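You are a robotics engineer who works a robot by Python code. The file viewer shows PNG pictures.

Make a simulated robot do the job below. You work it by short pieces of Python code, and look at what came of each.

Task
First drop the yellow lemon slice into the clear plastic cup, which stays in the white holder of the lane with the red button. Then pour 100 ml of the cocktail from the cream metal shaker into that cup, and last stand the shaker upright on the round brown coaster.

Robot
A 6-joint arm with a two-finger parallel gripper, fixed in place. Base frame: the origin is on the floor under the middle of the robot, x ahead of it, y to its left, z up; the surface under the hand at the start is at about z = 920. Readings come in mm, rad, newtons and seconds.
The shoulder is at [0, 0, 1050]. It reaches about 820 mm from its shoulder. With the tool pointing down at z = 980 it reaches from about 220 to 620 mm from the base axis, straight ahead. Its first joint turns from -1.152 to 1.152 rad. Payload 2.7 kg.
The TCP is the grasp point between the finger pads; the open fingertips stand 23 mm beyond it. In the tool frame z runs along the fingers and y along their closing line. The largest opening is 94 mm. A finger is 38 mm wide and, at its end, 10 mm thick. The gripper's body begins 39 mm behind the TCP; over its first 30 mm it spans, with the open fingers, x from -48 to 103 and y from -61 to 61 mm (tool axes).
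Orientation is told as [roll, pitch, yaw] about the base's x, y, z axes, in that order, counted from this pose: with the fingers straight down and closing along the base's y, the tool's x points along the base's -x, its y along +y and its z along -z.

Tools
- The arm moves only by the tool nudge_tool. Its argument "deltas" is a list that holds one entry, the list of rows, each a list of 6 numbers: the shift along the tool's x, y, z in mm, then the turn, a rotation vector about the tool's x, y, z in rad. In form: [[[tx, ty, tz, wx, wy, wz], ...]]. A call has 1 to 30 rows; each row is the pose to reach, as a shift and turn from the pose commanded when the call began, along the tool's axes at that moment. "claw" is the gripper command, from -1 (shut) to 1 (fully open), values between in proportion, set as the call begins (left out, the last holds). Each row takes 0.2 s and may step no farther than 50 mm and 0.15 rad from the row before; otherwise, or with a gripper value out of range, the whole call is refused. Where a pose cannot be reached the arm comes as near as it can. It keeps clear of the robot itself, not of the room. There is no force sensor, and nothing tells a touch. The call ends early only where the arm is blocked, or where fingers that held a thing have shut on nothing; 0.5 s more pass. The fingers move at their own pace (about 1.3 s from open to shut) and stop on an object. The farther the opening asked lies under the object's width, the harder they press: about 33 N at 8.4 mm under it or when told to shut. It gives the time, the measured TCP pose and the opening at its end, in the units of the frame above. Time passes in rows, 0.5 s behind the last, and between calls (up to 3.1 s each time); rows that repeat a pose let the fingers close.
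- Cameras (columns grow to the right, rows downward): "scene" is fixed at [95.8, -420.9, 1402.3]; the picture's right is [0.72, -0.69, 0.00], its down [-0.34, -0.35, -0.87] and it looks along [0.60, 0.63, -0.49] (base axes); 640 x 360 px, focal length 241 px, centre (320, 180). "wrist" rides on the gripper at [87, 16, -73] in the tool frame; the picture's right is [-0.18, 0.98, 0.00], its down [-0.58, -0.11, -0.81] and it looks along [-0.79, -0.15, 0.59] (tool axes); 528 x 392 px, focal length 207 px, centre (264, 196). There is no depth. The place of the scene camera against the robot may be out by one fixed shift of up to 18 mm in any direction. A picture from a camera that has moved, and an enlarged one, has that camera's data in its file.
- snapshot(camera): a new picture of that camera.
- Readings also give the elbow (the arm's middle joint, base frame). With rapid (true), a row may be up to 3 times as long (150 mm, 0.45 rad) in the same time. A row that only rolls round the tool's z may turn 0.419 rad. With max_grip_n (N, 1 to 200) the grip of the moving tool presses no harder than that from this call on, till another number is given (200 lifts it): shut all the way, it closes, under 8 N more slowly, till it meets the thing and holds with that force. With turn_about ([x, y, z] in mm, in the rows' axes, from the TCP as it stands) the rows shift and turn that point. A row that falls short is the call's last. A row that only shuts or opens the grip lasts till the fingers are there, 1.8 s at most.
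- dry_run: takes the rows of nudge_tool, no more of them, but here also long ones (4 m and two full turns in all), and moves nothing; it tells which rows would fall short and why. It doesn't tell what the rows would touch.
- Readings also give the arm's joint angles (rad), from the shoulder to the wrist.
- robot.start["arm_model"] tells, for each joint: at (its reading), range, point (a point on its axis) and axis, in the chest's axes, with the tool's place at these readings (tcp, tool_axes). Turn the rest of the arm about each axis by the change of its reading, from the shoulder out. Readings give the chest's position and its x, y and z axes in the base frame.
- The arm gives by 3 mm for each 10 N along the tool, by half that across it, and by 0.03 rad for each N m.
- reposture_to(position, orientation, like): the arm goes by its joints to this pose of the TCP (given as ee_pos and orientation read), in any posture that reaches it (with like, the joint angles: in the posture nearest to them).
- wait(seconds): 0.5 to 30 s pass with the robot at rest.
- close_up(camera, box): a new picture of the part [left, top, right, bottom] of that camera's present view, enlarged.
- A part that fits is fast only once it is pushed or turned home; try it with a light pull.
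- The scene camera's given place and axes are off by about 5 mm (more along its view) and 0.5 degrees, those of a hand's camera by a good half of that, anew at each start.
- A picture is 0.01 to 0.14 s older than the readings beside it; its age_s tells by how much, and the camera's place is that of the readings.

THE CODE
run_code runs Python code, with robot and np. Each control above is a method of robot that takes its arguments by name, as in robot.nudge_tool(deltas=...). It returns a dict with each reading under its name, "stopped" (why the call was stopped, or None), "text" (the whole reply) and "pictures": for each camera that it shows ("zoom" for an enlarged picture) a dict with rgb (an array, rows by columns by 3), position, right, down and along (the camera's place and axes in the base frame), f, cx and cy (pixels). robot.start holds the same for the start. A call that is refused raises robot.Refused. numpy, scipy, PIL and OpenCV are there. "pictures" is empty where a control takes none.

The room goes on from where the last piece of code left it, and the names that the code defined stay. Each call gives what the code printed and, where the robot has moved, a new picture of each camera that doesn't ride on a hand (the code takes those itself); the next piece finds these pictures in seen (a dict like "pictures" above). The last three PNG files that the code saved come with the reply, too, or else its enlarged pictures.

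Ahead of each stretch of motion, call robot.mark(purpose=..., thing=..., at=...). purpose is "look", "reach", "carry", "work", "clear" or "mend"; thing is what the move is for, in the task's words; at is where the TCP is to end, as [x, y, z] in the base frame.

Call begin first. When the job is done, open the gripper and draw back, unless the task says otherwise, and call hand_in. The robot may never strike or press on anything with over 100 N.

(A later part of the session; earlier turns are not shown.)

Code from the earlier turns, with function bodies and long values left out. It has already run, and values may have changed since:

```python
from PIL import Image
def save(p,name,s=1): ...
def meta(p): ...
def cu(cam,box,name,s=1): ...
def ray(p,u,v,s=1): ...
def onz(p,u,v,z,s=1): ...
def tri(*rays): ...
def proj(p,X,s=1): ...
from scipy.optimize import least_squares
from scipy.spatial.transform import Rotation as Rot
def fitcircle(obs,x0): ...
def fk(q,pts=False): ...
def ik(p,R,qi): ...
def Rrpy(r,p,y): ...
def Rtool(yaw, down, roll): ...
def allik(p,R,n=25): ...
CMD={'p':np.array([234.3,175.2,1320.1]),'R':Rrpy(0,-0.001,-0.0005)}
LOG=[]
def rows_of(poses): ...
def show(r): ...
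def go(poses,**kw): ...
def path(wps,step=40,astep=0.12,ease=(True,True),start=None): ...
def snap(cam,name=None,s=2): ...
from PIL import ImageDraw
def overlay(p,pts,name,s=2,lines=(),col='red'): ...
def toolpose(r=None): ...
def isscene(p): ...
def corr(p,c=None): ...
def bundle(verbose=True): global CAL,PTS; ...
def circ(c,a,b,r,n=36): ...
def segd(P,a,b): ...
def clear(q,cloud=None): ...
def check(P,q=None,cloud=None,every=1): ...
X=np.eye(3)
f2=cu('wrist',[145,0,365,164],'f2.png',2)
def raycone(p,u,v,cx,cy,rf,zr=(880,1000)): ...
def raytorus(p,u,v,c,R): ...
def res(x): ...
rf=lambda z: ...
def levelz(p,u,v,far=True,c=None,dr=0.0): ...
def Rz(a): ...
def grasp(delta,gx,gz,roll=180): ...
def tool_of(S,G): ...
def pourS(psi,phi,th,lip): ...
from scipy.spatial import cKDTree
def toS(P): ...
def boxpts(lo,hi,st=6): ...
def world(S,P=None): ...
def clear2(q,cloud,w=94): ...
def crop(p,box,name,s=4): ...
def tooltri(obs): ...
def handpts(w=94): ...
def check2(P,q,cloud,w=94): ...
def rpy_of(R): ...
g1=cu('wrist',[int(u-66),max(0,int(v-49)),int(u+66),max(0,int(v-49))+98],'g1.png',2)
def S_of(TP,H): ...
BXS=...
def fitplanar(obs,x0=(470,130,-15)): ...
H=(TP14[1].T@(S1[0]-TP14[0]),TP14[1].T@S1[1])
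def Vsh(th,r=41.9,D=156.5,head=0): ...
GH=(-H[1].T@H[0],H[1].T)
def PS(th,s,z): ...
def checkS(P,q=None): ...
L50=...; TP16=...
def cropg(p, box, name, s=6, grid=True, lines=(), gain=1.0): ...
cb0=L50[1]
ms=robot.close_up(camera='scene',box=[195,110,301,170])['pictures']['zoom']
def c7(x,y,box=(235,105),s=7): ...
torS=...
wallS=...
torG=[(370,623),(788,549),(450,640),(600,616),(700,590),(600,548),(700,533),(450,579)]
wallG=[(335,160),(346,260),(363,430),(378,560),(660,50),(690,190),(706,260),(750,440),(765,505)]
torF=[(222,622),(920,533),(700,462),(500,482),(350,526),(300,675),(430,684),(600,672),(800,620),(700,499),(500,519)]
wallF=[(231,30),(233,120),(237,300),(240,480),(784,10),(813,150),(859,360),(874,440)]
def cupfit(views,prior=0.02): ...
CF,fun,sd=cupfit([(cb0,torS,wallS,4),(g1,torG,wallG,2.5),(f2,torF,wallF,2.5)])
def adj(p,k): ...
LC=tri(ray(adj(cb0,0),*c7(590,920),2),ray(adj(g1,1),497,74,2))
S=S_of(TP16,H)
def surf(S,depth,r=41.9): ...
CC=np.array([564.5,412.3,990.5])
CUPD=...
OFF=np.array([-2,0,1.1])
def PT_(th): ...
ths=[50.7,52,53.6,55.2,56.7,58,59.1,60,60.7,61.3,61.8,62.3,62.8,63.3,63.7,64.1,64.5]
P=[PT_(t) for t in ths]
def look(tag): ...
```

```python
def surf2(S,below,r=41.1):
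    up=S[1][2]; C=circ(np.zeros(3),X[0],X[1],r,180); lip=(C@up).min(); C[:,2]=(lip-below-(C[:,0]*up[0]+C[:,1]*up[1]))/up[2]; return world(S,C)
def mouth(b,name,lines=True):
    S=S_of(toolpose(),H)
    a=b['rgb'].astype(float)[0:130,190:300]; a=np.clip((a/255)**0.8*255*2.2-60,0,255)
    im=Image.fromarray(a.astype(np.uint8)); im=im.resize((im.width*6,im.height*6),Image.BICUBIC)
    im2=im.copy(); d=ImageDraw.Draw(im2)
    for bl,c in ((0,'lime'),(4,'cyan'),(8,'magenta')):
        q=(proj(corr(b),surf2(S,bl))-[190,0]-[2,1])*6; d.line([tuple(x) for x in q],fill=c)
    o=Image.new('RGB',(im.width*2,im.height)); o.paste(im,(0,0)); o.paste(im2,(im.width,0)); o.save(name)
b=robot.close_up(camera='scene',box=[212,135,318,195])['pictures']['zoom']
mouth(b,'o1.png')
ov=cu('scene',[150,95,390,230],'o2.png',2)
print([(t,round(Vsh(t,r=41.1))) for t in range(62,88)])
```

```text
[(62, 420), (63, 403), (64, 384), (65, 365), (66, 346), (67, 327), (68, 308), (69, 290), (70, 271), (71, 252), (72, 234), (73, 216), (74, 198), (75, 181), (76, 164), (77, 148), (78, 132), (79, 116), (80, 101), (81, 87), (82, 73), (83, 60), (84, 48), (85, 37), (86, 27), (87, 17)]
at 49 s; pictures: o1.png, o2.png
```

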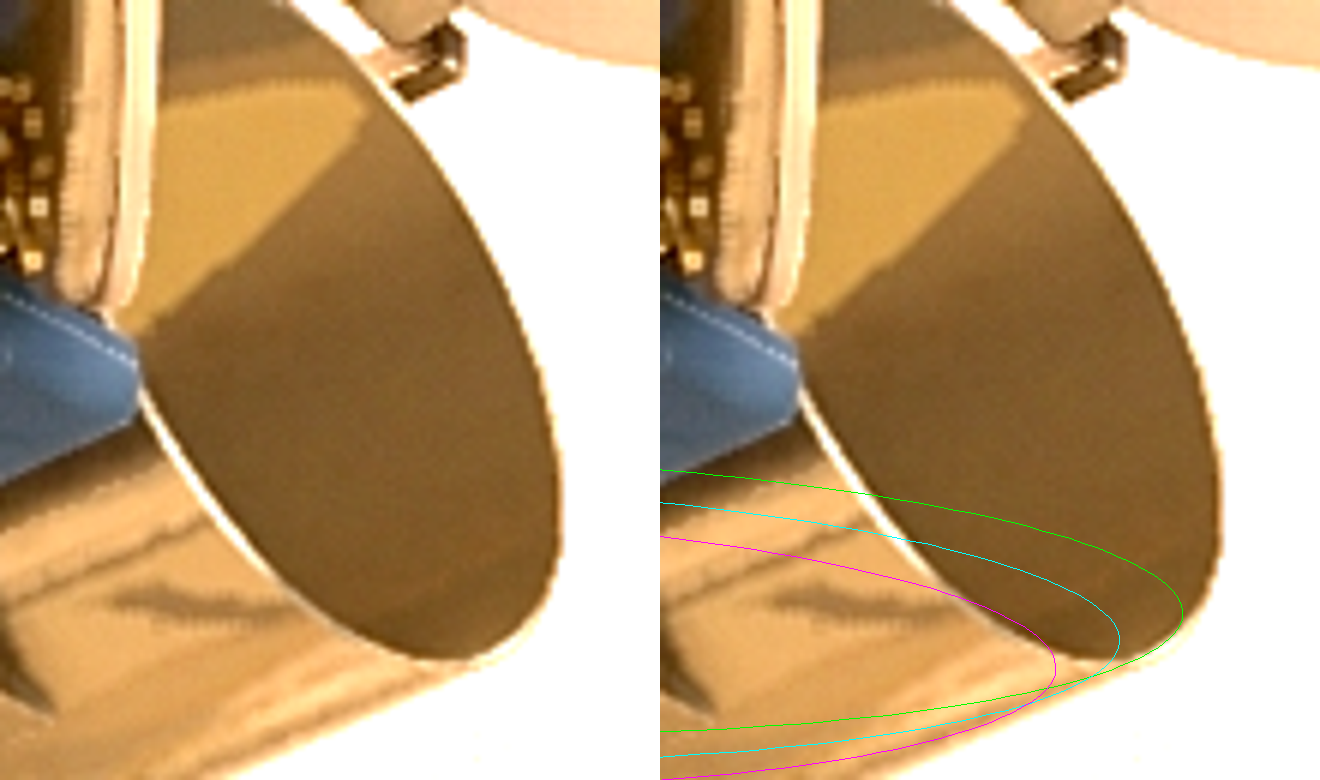

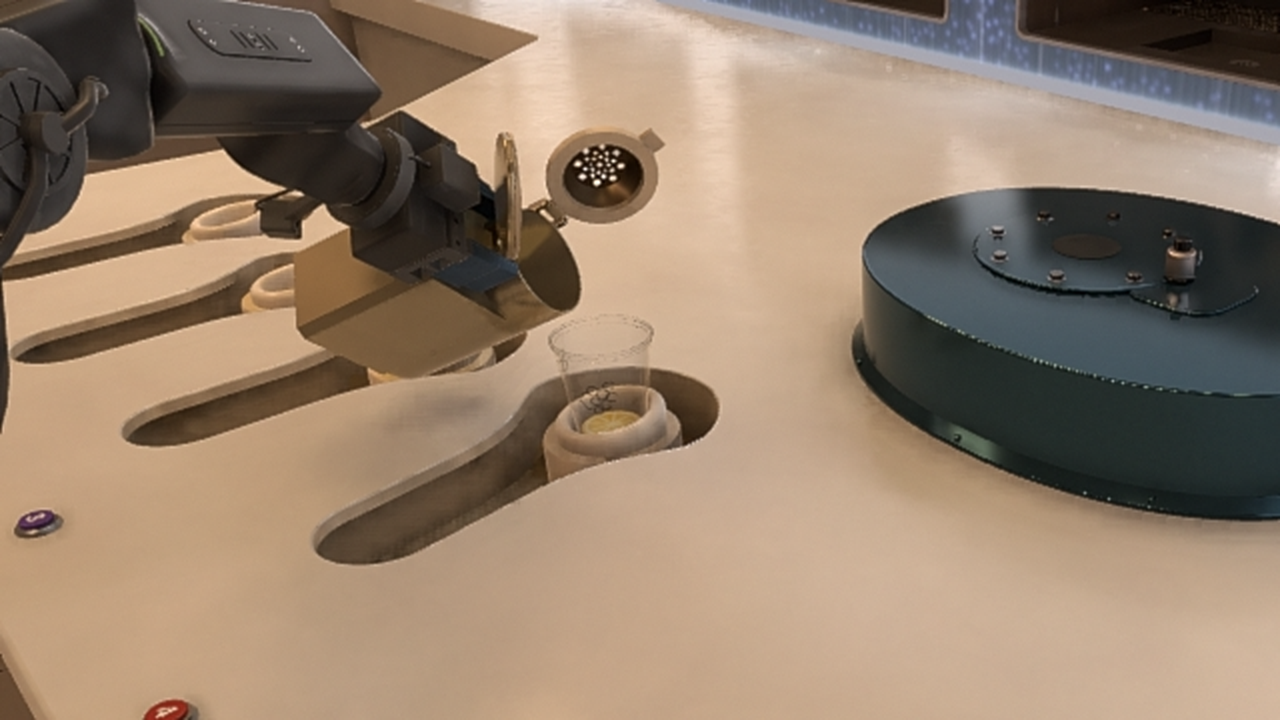

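```python
from scipy.optimize import brentq
RB=CMD['R'].copy()
def PR(th):
    f=lambda a:(RB@Rot.from_rotvec([0,0,a]).as_matrix()@H[1])
    a=brentq(lambda a:np.degrees(np.arccos(f(a)[2,2]))-th,-0.9,0.9)
    RS=f(a); up=RS[2]; dl=-np.r_[up[:2],0]/np.linalg.norm(up[:2]); d=np.r_[RS[:2,2],0]/np.linalg.norm(RS[:2,2])
    s=np.interp(th,[50,60,64,70,85],[-24,-15,-13,-12,-12]); z=np.interp(th,[50,55,60,64,70,85],[54,40,28,23,20,15])
    S=(CC+d*s+[0,0,z]-RS@(dl*43),RS); p,R=tool_of(S,GH); return p+OFF,R
checkS([PR(t) for t in (64.5,67,70,73,76,79,82,85,88)])
P=[PR(t) for t in np.linspace(64.5,69,7)[1:]]
r=go(P)
q2_=look('q2'); mouth(q2_,'o1.png')
```

```text
0 [ 486.  435. 1088.] step 0 [-0.77  0.69  1.12  2.44 -0.63 -1.23] 0.0 tilt 64.5 cup 10.2 zmin 945.5 1044
1 [ 488.  434. 1088.] step 3 [-0.77  0.7   1.11  2.45 -0.63 -1.17] 0.0 tilt 67.0 cup 10.4 zmin 950.6 1044
2 [ 491.  434. 1088.] step 3 [-0.76  0.7   1.1   2.46 -0.63 -1.11] 0.0 tilt 70.0 cup 10.5 zmin 956.9 1044
3 [ 494.  433. 1089.] step 3 [-0.76  0.71  1.1   2.47 -0.63 -1.05] 0.0 tilt 73.0 cup 11.1 zmin 963.9 1045
4 [ 497.  432. 1089.] step 3 [-0.75  0.71  1.09  2.47 -0.63 -0.99] 0.0 tilt 76.0 cup 11.7 zmin 971.0 1045
5 [ 499.  431. 1089.] step 3 [-0.75  0.72  1.09  2.48 -0.63 -0.93] 0.0 tilt 79.0 cup 12.2 zmin 978.1 1046
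6 [ 501.  430. 1089.] step 3 [-0.74  0.72  1.08  2.48 -0.63 -0.87] 0.0 tilt 82.0 cup 12.7 zmin 985.4 1047
7 [ 503.  428. 1089.] step 3 [-0.74  0.72  1.08  2.49 -0.63 -0.81] 0.0 tilt 85.0 cup 13.3 zmin 992.7 1048
8 [ 505.  427. 1090.] step 3 [-0.73  0.72  1.08  2.49 -0.63 -0.75] 0.0 tilt 88.0 cup 14.8 zmin 1001.0 1050
t 50.9 pos [491.7, 433.8, 1086.6] ori [0.816, -0.368, -0.991] w 43.9 q [-0.764, 0.707, 0.0, 1.103, 2.459, -0.637, -1.136] stopped None
  err [ 1.362 -0.156 -1.459] [-0.003  0.004 -0.003]
tilt 68.98
at 52 s; pictures: scene, q2b.png, q2c.png, o1.png
```

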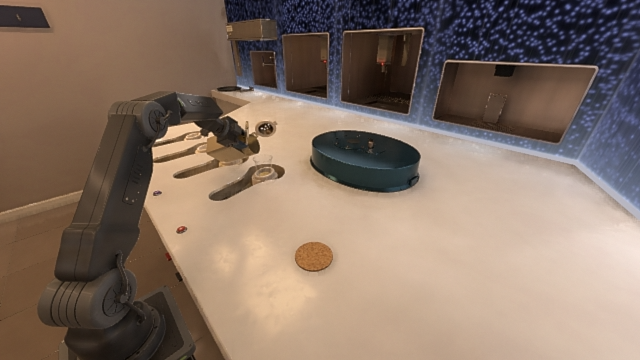

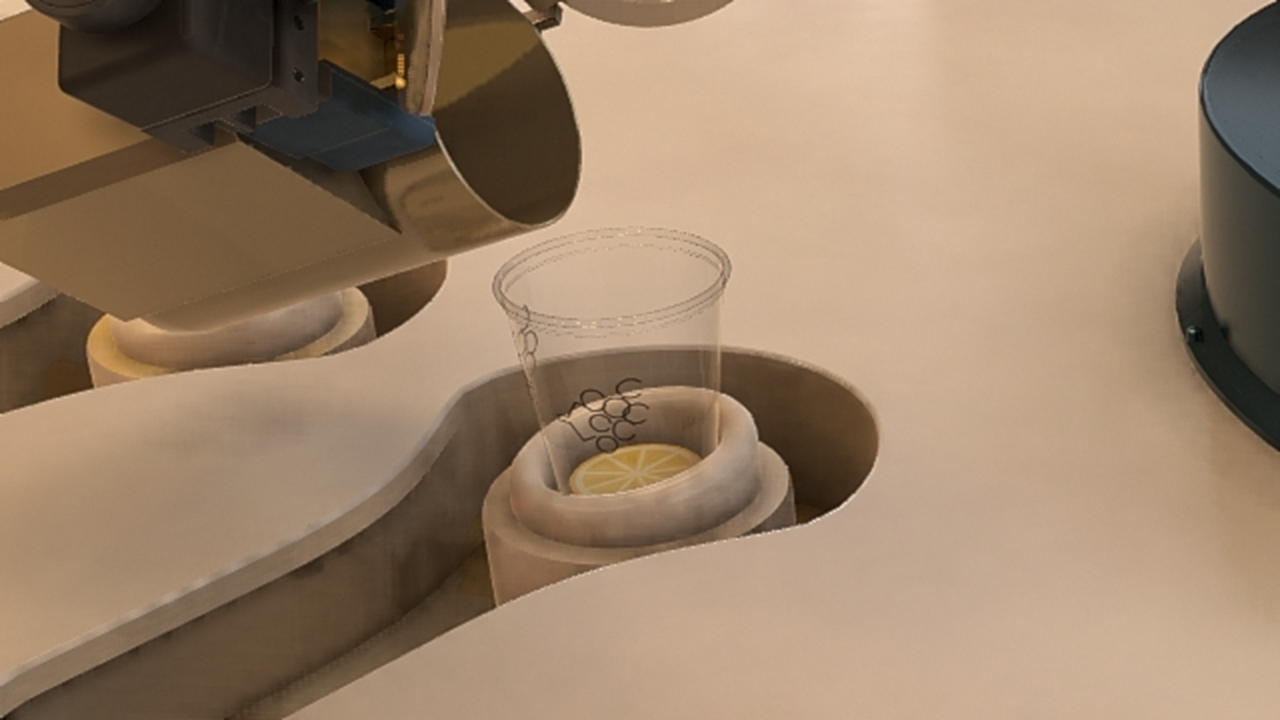

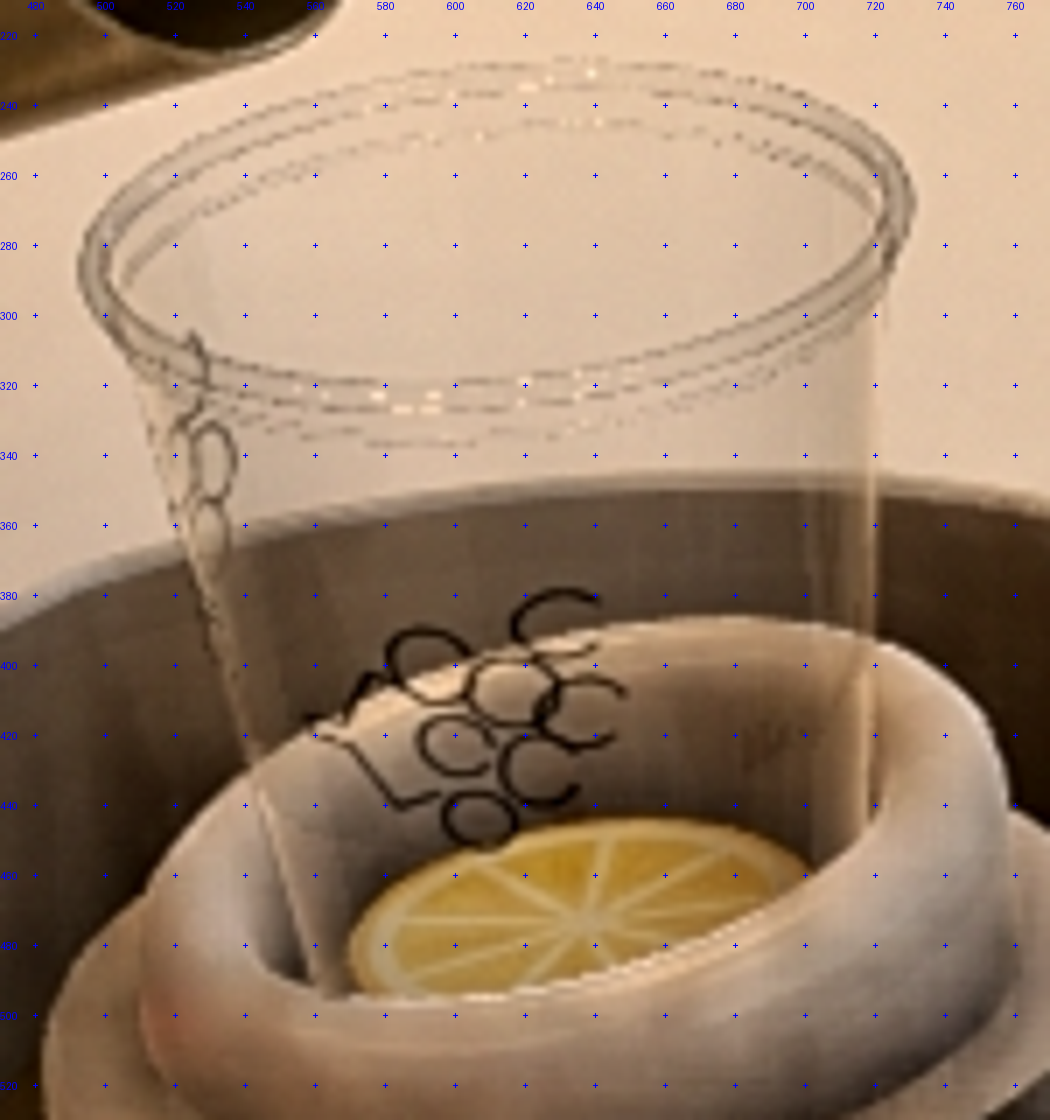

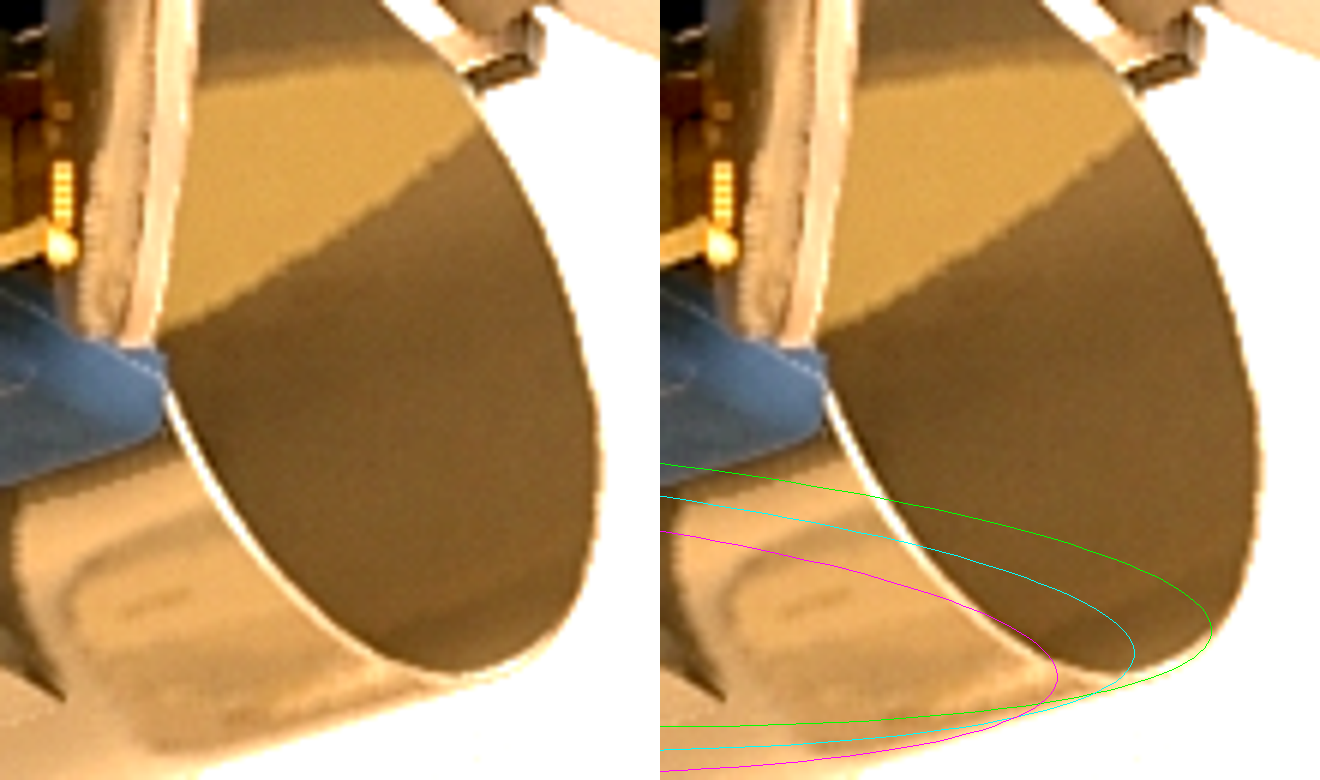

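```python
P=[PR(t) for t in np.linspace(69,73.5,7)[1:]]
r=go(P)
q3_=look('q3'); mouth(q3_,'o1.png')
```

```text
t 53.2 pos [494.0, 432.5, 1087.4] ori [0.846, -0.291, -1.069] w 43.9 q [-0.759, 0.712, 0.0, 1.096, 2.452, -0.635, -1.028] stopped None
  err [-0.444 -0.532 -1.191] [-0.001 -0.001 -0.004]
tilt 73.4
at 54 s; pictures: scene, q3b.png, q3c.png, o1.png
```

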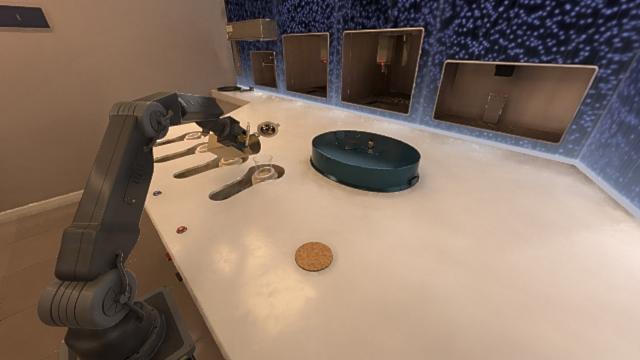

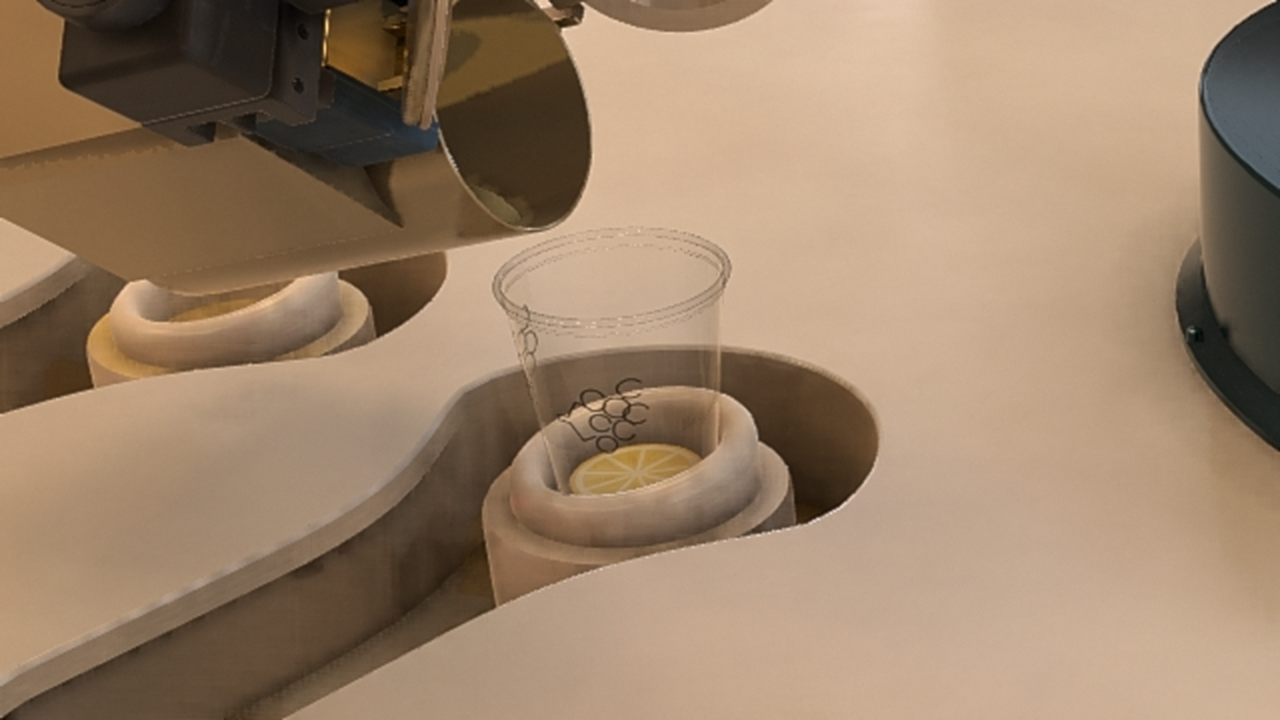

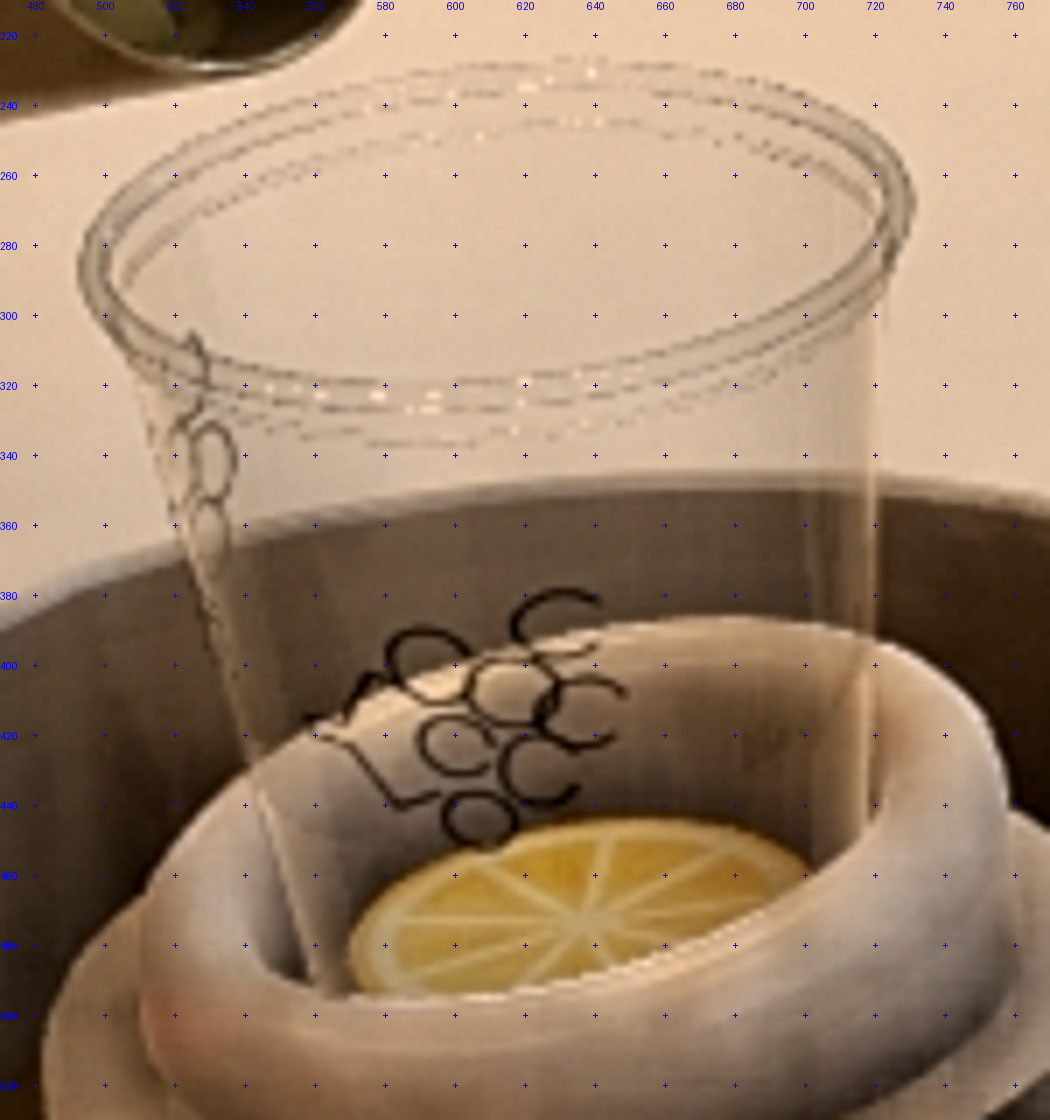

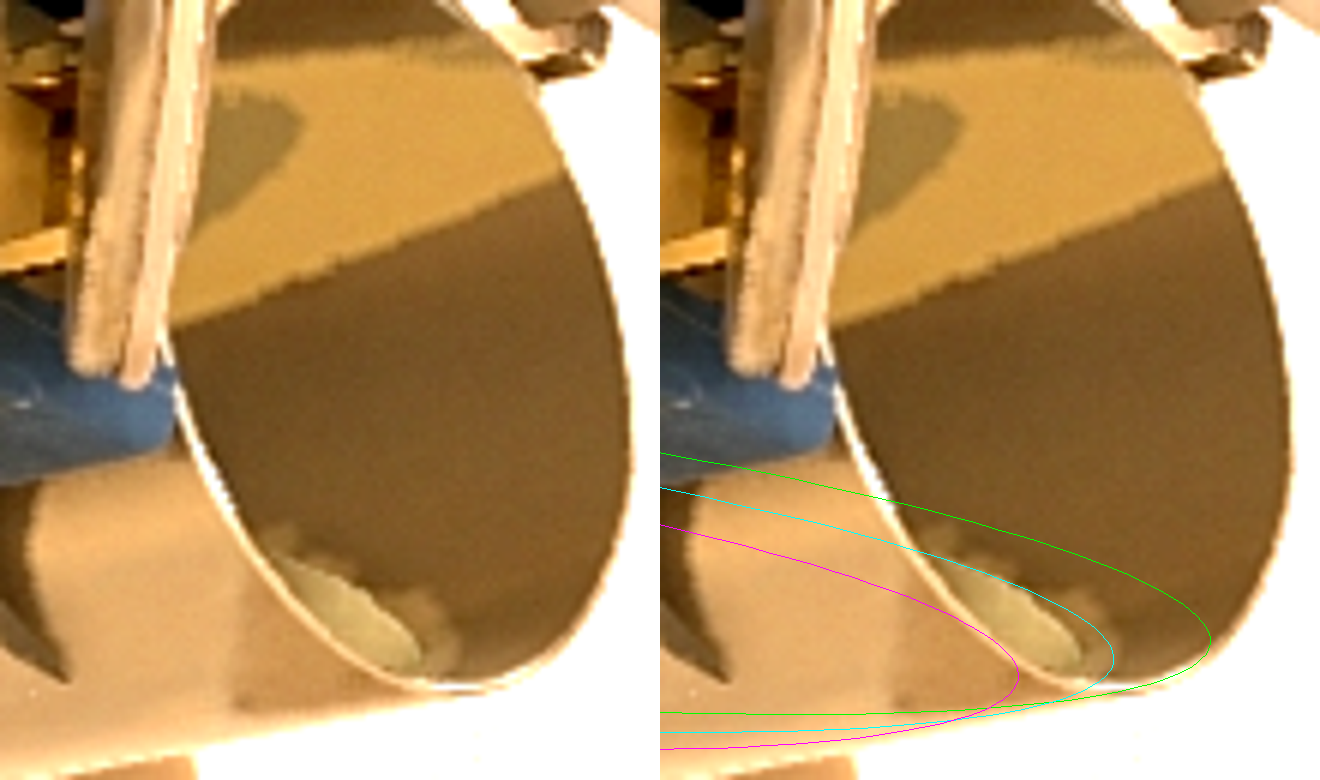

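```python
V0=Vsh(73.4,r=41.1,head=-5.3); print(V0,[(t,round(V0-Vsh(t,r=41.1))) for t in np.arange(76,86.1,0.5)])
P=[PR(t) for t in [74.2,75,75.7,76.3,76.8,77.3,77.8,78.3,78.8,79.3,79.7,80.1,80.5]]
r=go(P)
q4_=look('q4'); mouth(q4_,'o1.png')
```

```text
155.4687576634749 [(np.float64(76.0), -9), (np.float64(76.5), 0), (np.float64(77.0), 8), (np.float64(77.5), 16), (np.float64(78.0), 24), (np.float64(78.5), 31), (np.float64(79.0), 39), (np.float64(79.5), 47), (np.float64(80.0), 54), (np.float64(80.5), 61), (np.float64(81.0), 68), (np.float64(81.5), 75), (np.float64(82.0), 82), (np.float64(82.5), 89), (np.float64(83.0), 95), (np.float64(83.5), 101), (np.float64(84.0), 107), (np.float64(84.5), 113), (np.float64(85.0), 119), (np.float64(85.5), 124), (np.float64(86.0), 129)]
t 56.7 pos [500.1, 429.4, 1087.9] ori [0.87, -0.169, -1.176] w 43.9 q [-0.747, 0.714, 0.0, 1.089, 2.475, -0.627, -0.894] stopped None
  err [ 0.098 -1.224 -1.331] [-0.002 -0.001 -0.003]
tilt 80.39
at 57 s; pictures: scene, q4b.png, q4c.png, o1.png
```

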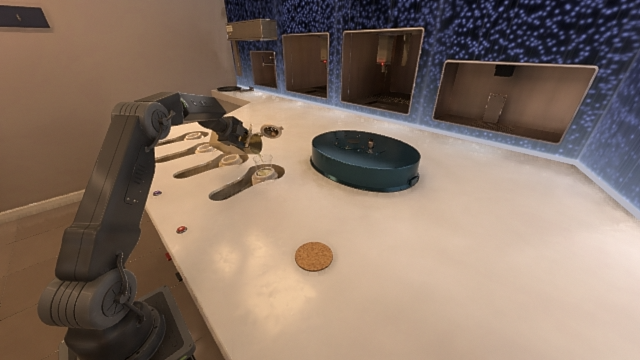

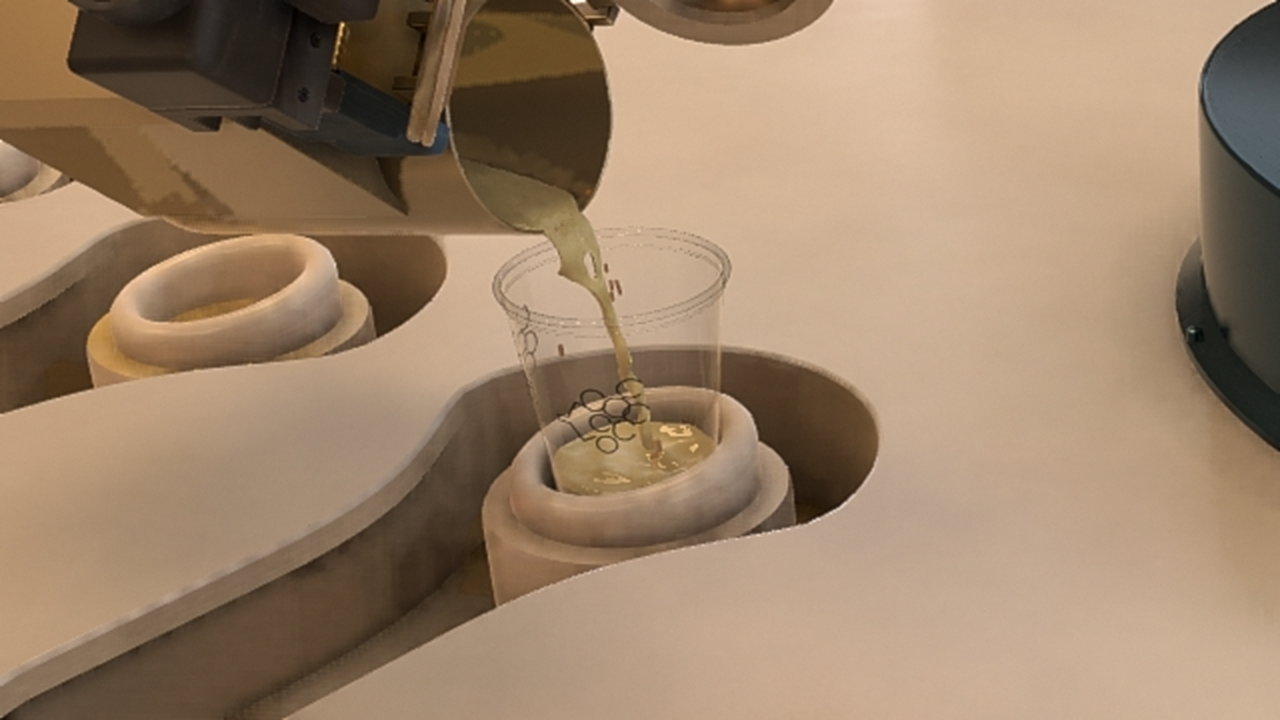

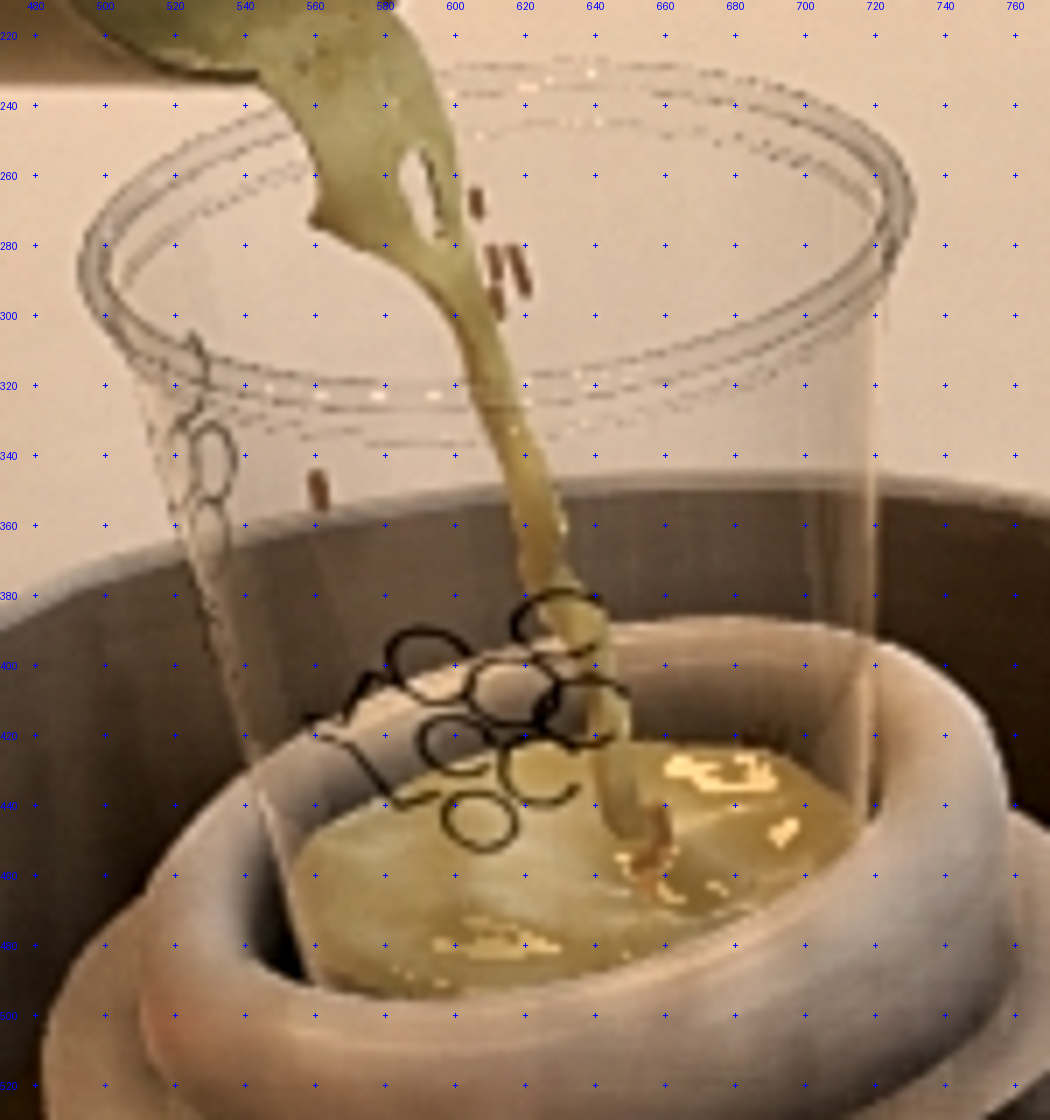

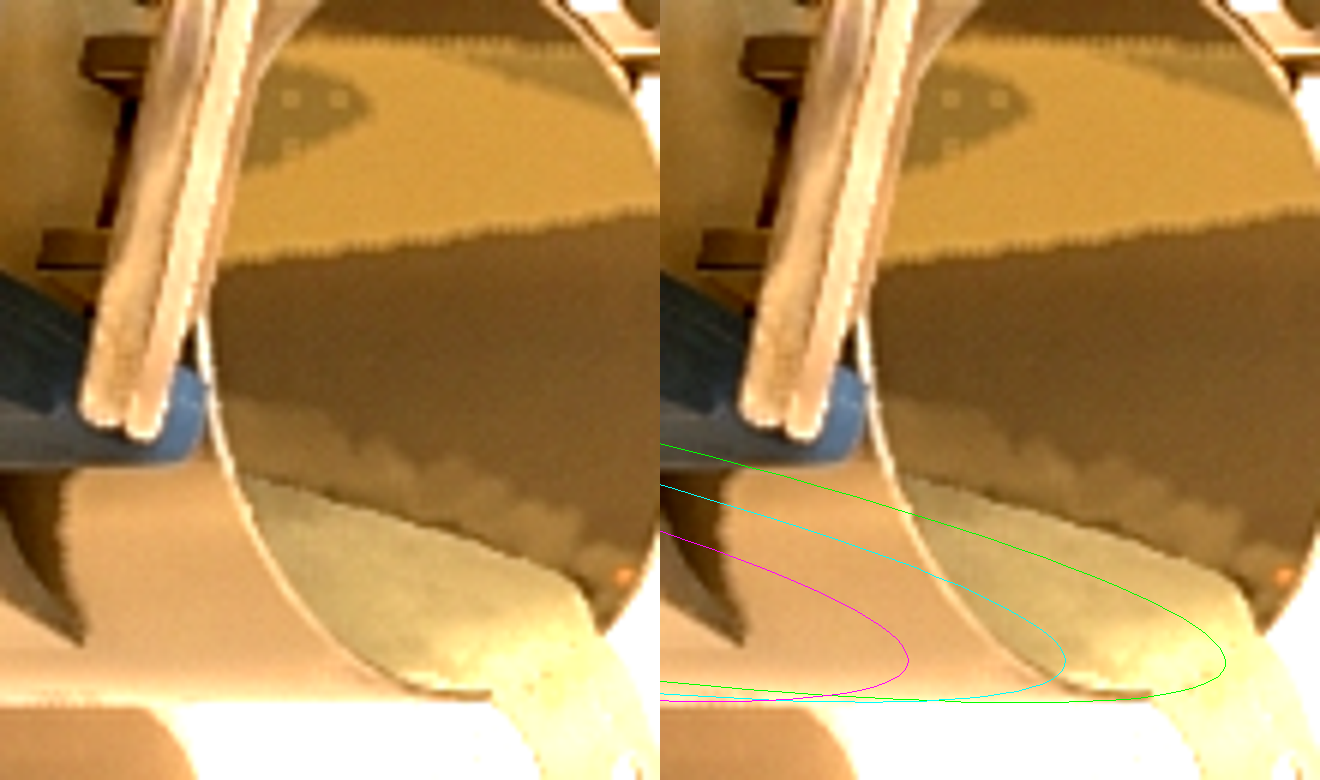

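```python
RC=Rot.from_rotvec([CF[7],CF[8],0]).as_matrix()
WALL=0.6; FLOOR=903.8
def rin(z): return CF[5]+CF[6]*(z-CF[2]+70)-WALL
def ring(z): return CF[:3]+circ(np.array([0,0,z-CF[2]]),X[0],X[1],rin(z),180)@RC.T
def Vcup(z): a,b=rin(FLOOR),rin(z); return np.pi*(z-FLOOR)*(a*a+a*b+b*b)/3000
def levels(b,name,zs,box=(250,150,380,260),s=5):
    a=b['rgb'].astype(float)[box[1]:box[3],box[0]:box[2]]; a=np.clip((a-a.mean((0,1)))*1.4+a.mean((0,1)),0,255)
    im=Image.fromarray(a.astype(np.uint8)); im=im.resize((im.width*s,im.height*s),Image.BICUBIC); im2=im.copy(); d=ImageDraw.Draw(im2)
    for z,c in zip(zs,['lime','cyan','magenta','red','blue']):
        d.line([tuple(x) for x in (proj(adj(b,0),ring(z))-box[:2])*s],fill=c)
    o=Image.new('RGB',(im.width*2,im.height)); o.paste(im,(0,0)); o.paste(im2,(im.width,0)); o.save(name)
def lvl(b,x,y,far=True):
    o,d=ray(adj(b,0),*c7(x,y),2); o=(o-CF[:3])@RC; d=d@RC
    z=np.linspace(1000,880,4801); Q=o+np.outer((z-CF[2]-o[2])/d[2],d)
    i=np.where(np.hypot(Q[:,0],Q[:,1])<rin(z))[0]; zz=z[i[-1]] if far else z[i[0]]
    return round(float(zz),1),round(float(Vcup(zz)),1)
print(lvl(q4_,560,742),lvl(q4_,700,745))
r=robot.wait(seconds=1.5); LOG.append(r); show(r)
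q5_=look('q5'); mouth(q5_,'o1.png'); levels(q5_,'o2.png',[920,930,940])
```

```text
(917.5, 34.6) (917.0, 33.2)
t 62.4 pos [500.1, 429.3, 1088.0] ori [0.87, -0.169, -1.176] w 43.9 q [-0.747, 0.714, 0.0, 1.091, 2.473, -0.627, -0.894] stopped None
tilt 80.39
at 63 s; pictures: scene, q5c.png, o1.png, o2.png
```

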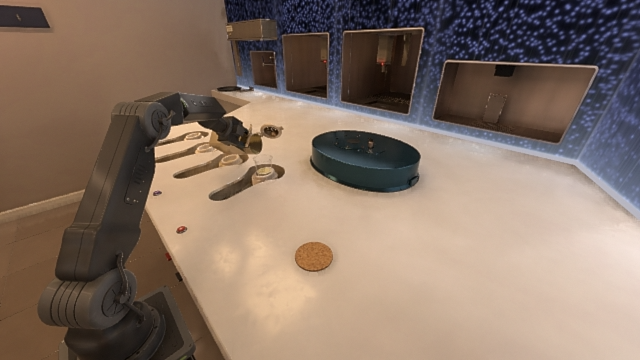

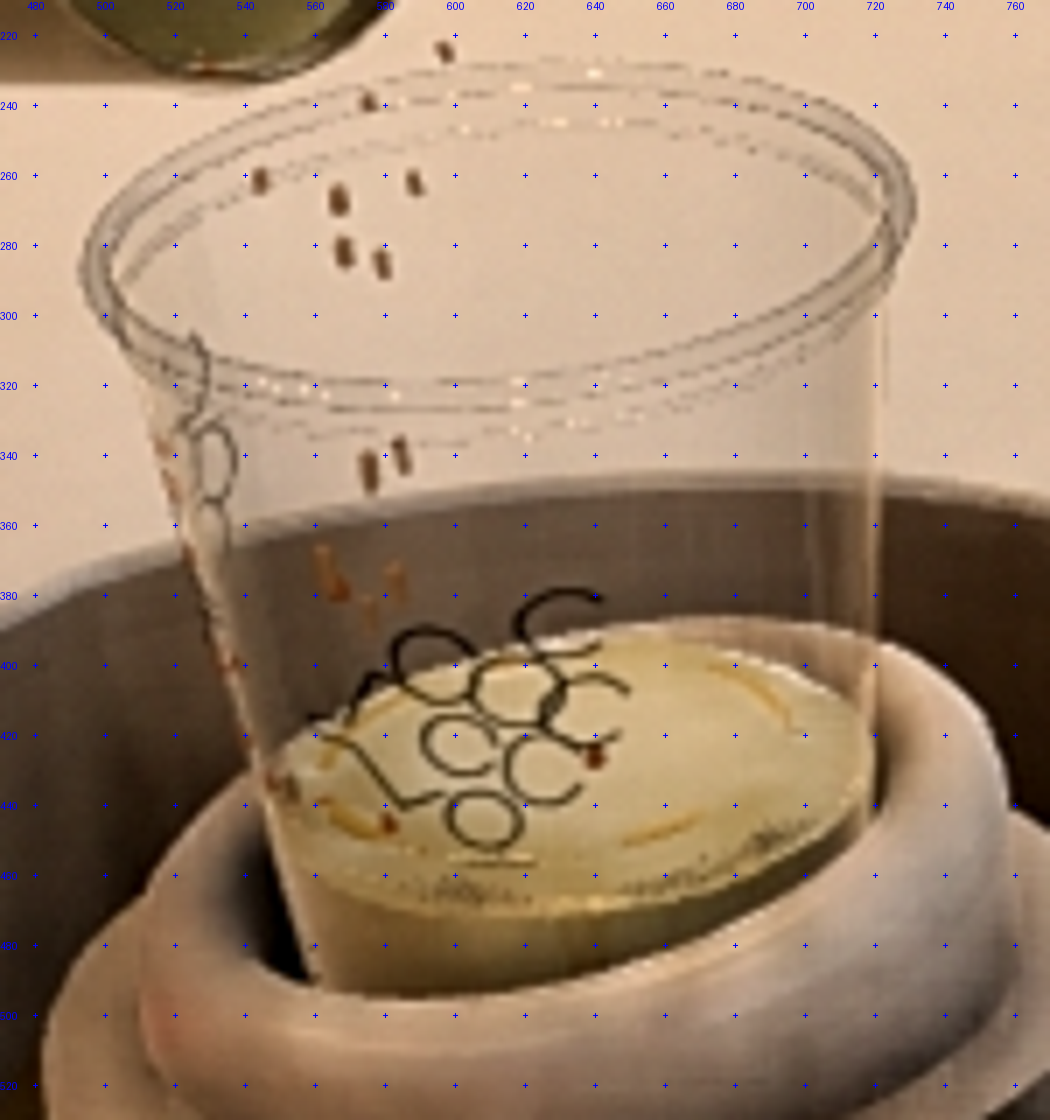

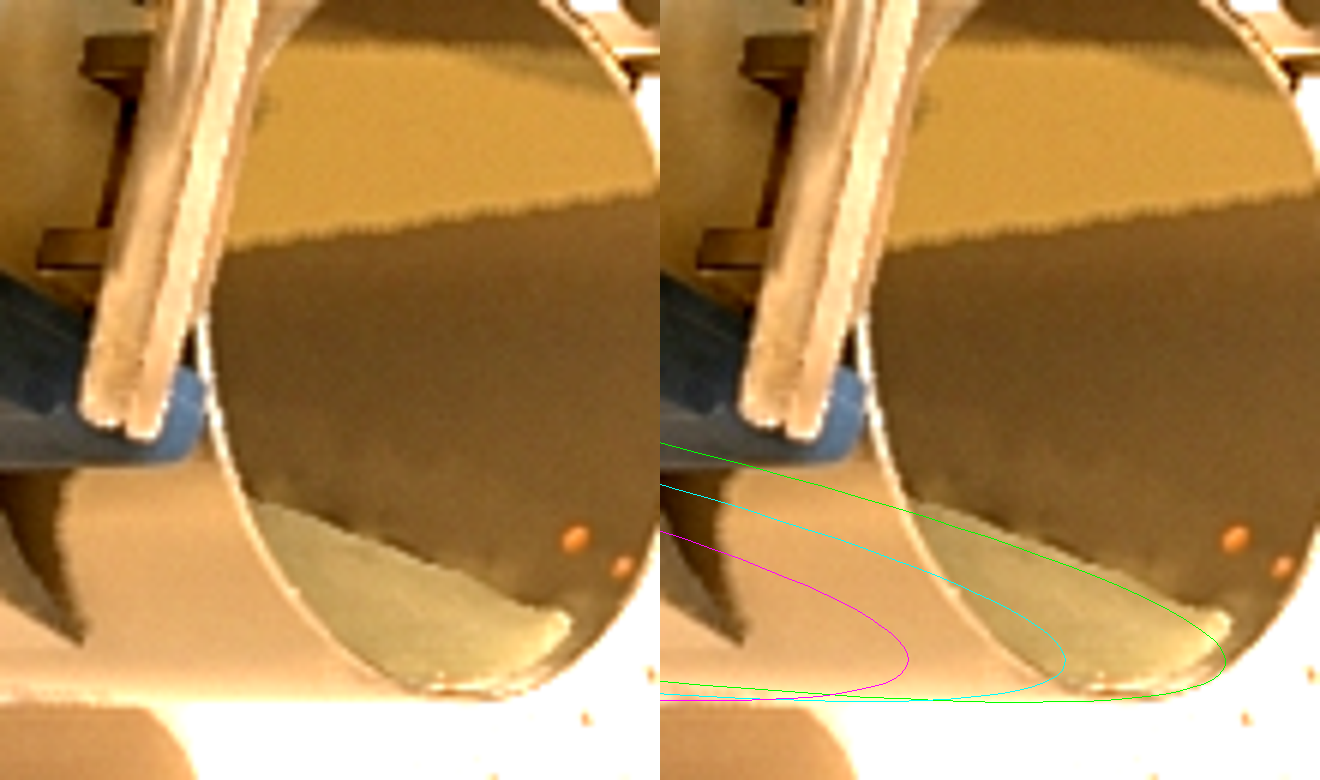

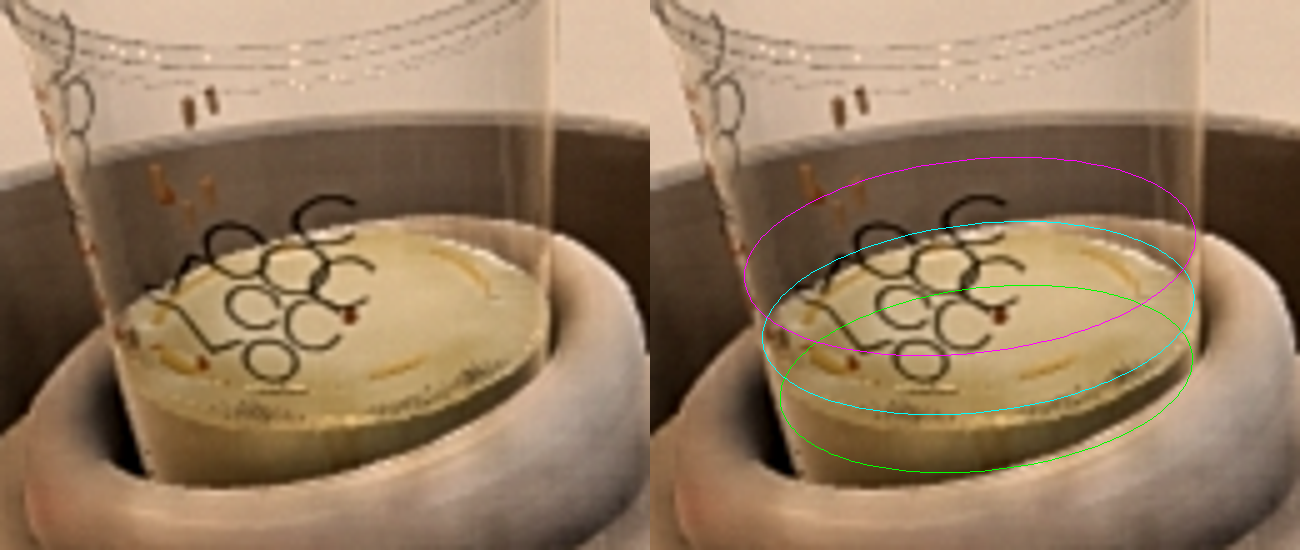

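```python
print(lvl(q5_,560,915,False),lvl(q5_,700,885,False),lvl(q5_,660,640),V0-Vsh(80.39,r=41.1,head=0.8),[(t,round(V0-Vsh(t,r=41.1,head=0.8),1)) for t in (83.4,83.8,84.2)])
def PR2(th,ds):
    p,R=PR(th); RS=R@H[1]; d=np.r_[RS[:2,2],0]/np.linalg.norm(RS[:2,2]); return p+d*ds,R
P=[PR2(t,ds) for t,ds in zip(np.linspace(80.5,83.9,8)[1:],np.linspace(0,4,8)[1:])]
r=go(P)
q6_=look('q6'); levels(q6_,'o2.png',[930,940,943.3])
```

```text
(927.4, 62.2) (927.8, 63.5) (928.5, 65.4) 52.503159317241014 [(83.4, np.float64(93.8)), (83.8, np.float64(98.8)), (84.2, np.float64(103.6))]
t 66.0 pos [503.5, 424.2, 1089.3] ori [0.875, -0.11, -1.227] w 43.9 q [-0.737, 0.716, 0.0, 1.087, 2.484, -0.627, -0.831] stopped None
  err [-0.26  -1.07  -0.035] [-0.003  0.001 -0.004]
tilt 83.77
at 67 s; pictures: scene, q6b.png, q6c.png, o2.png
```

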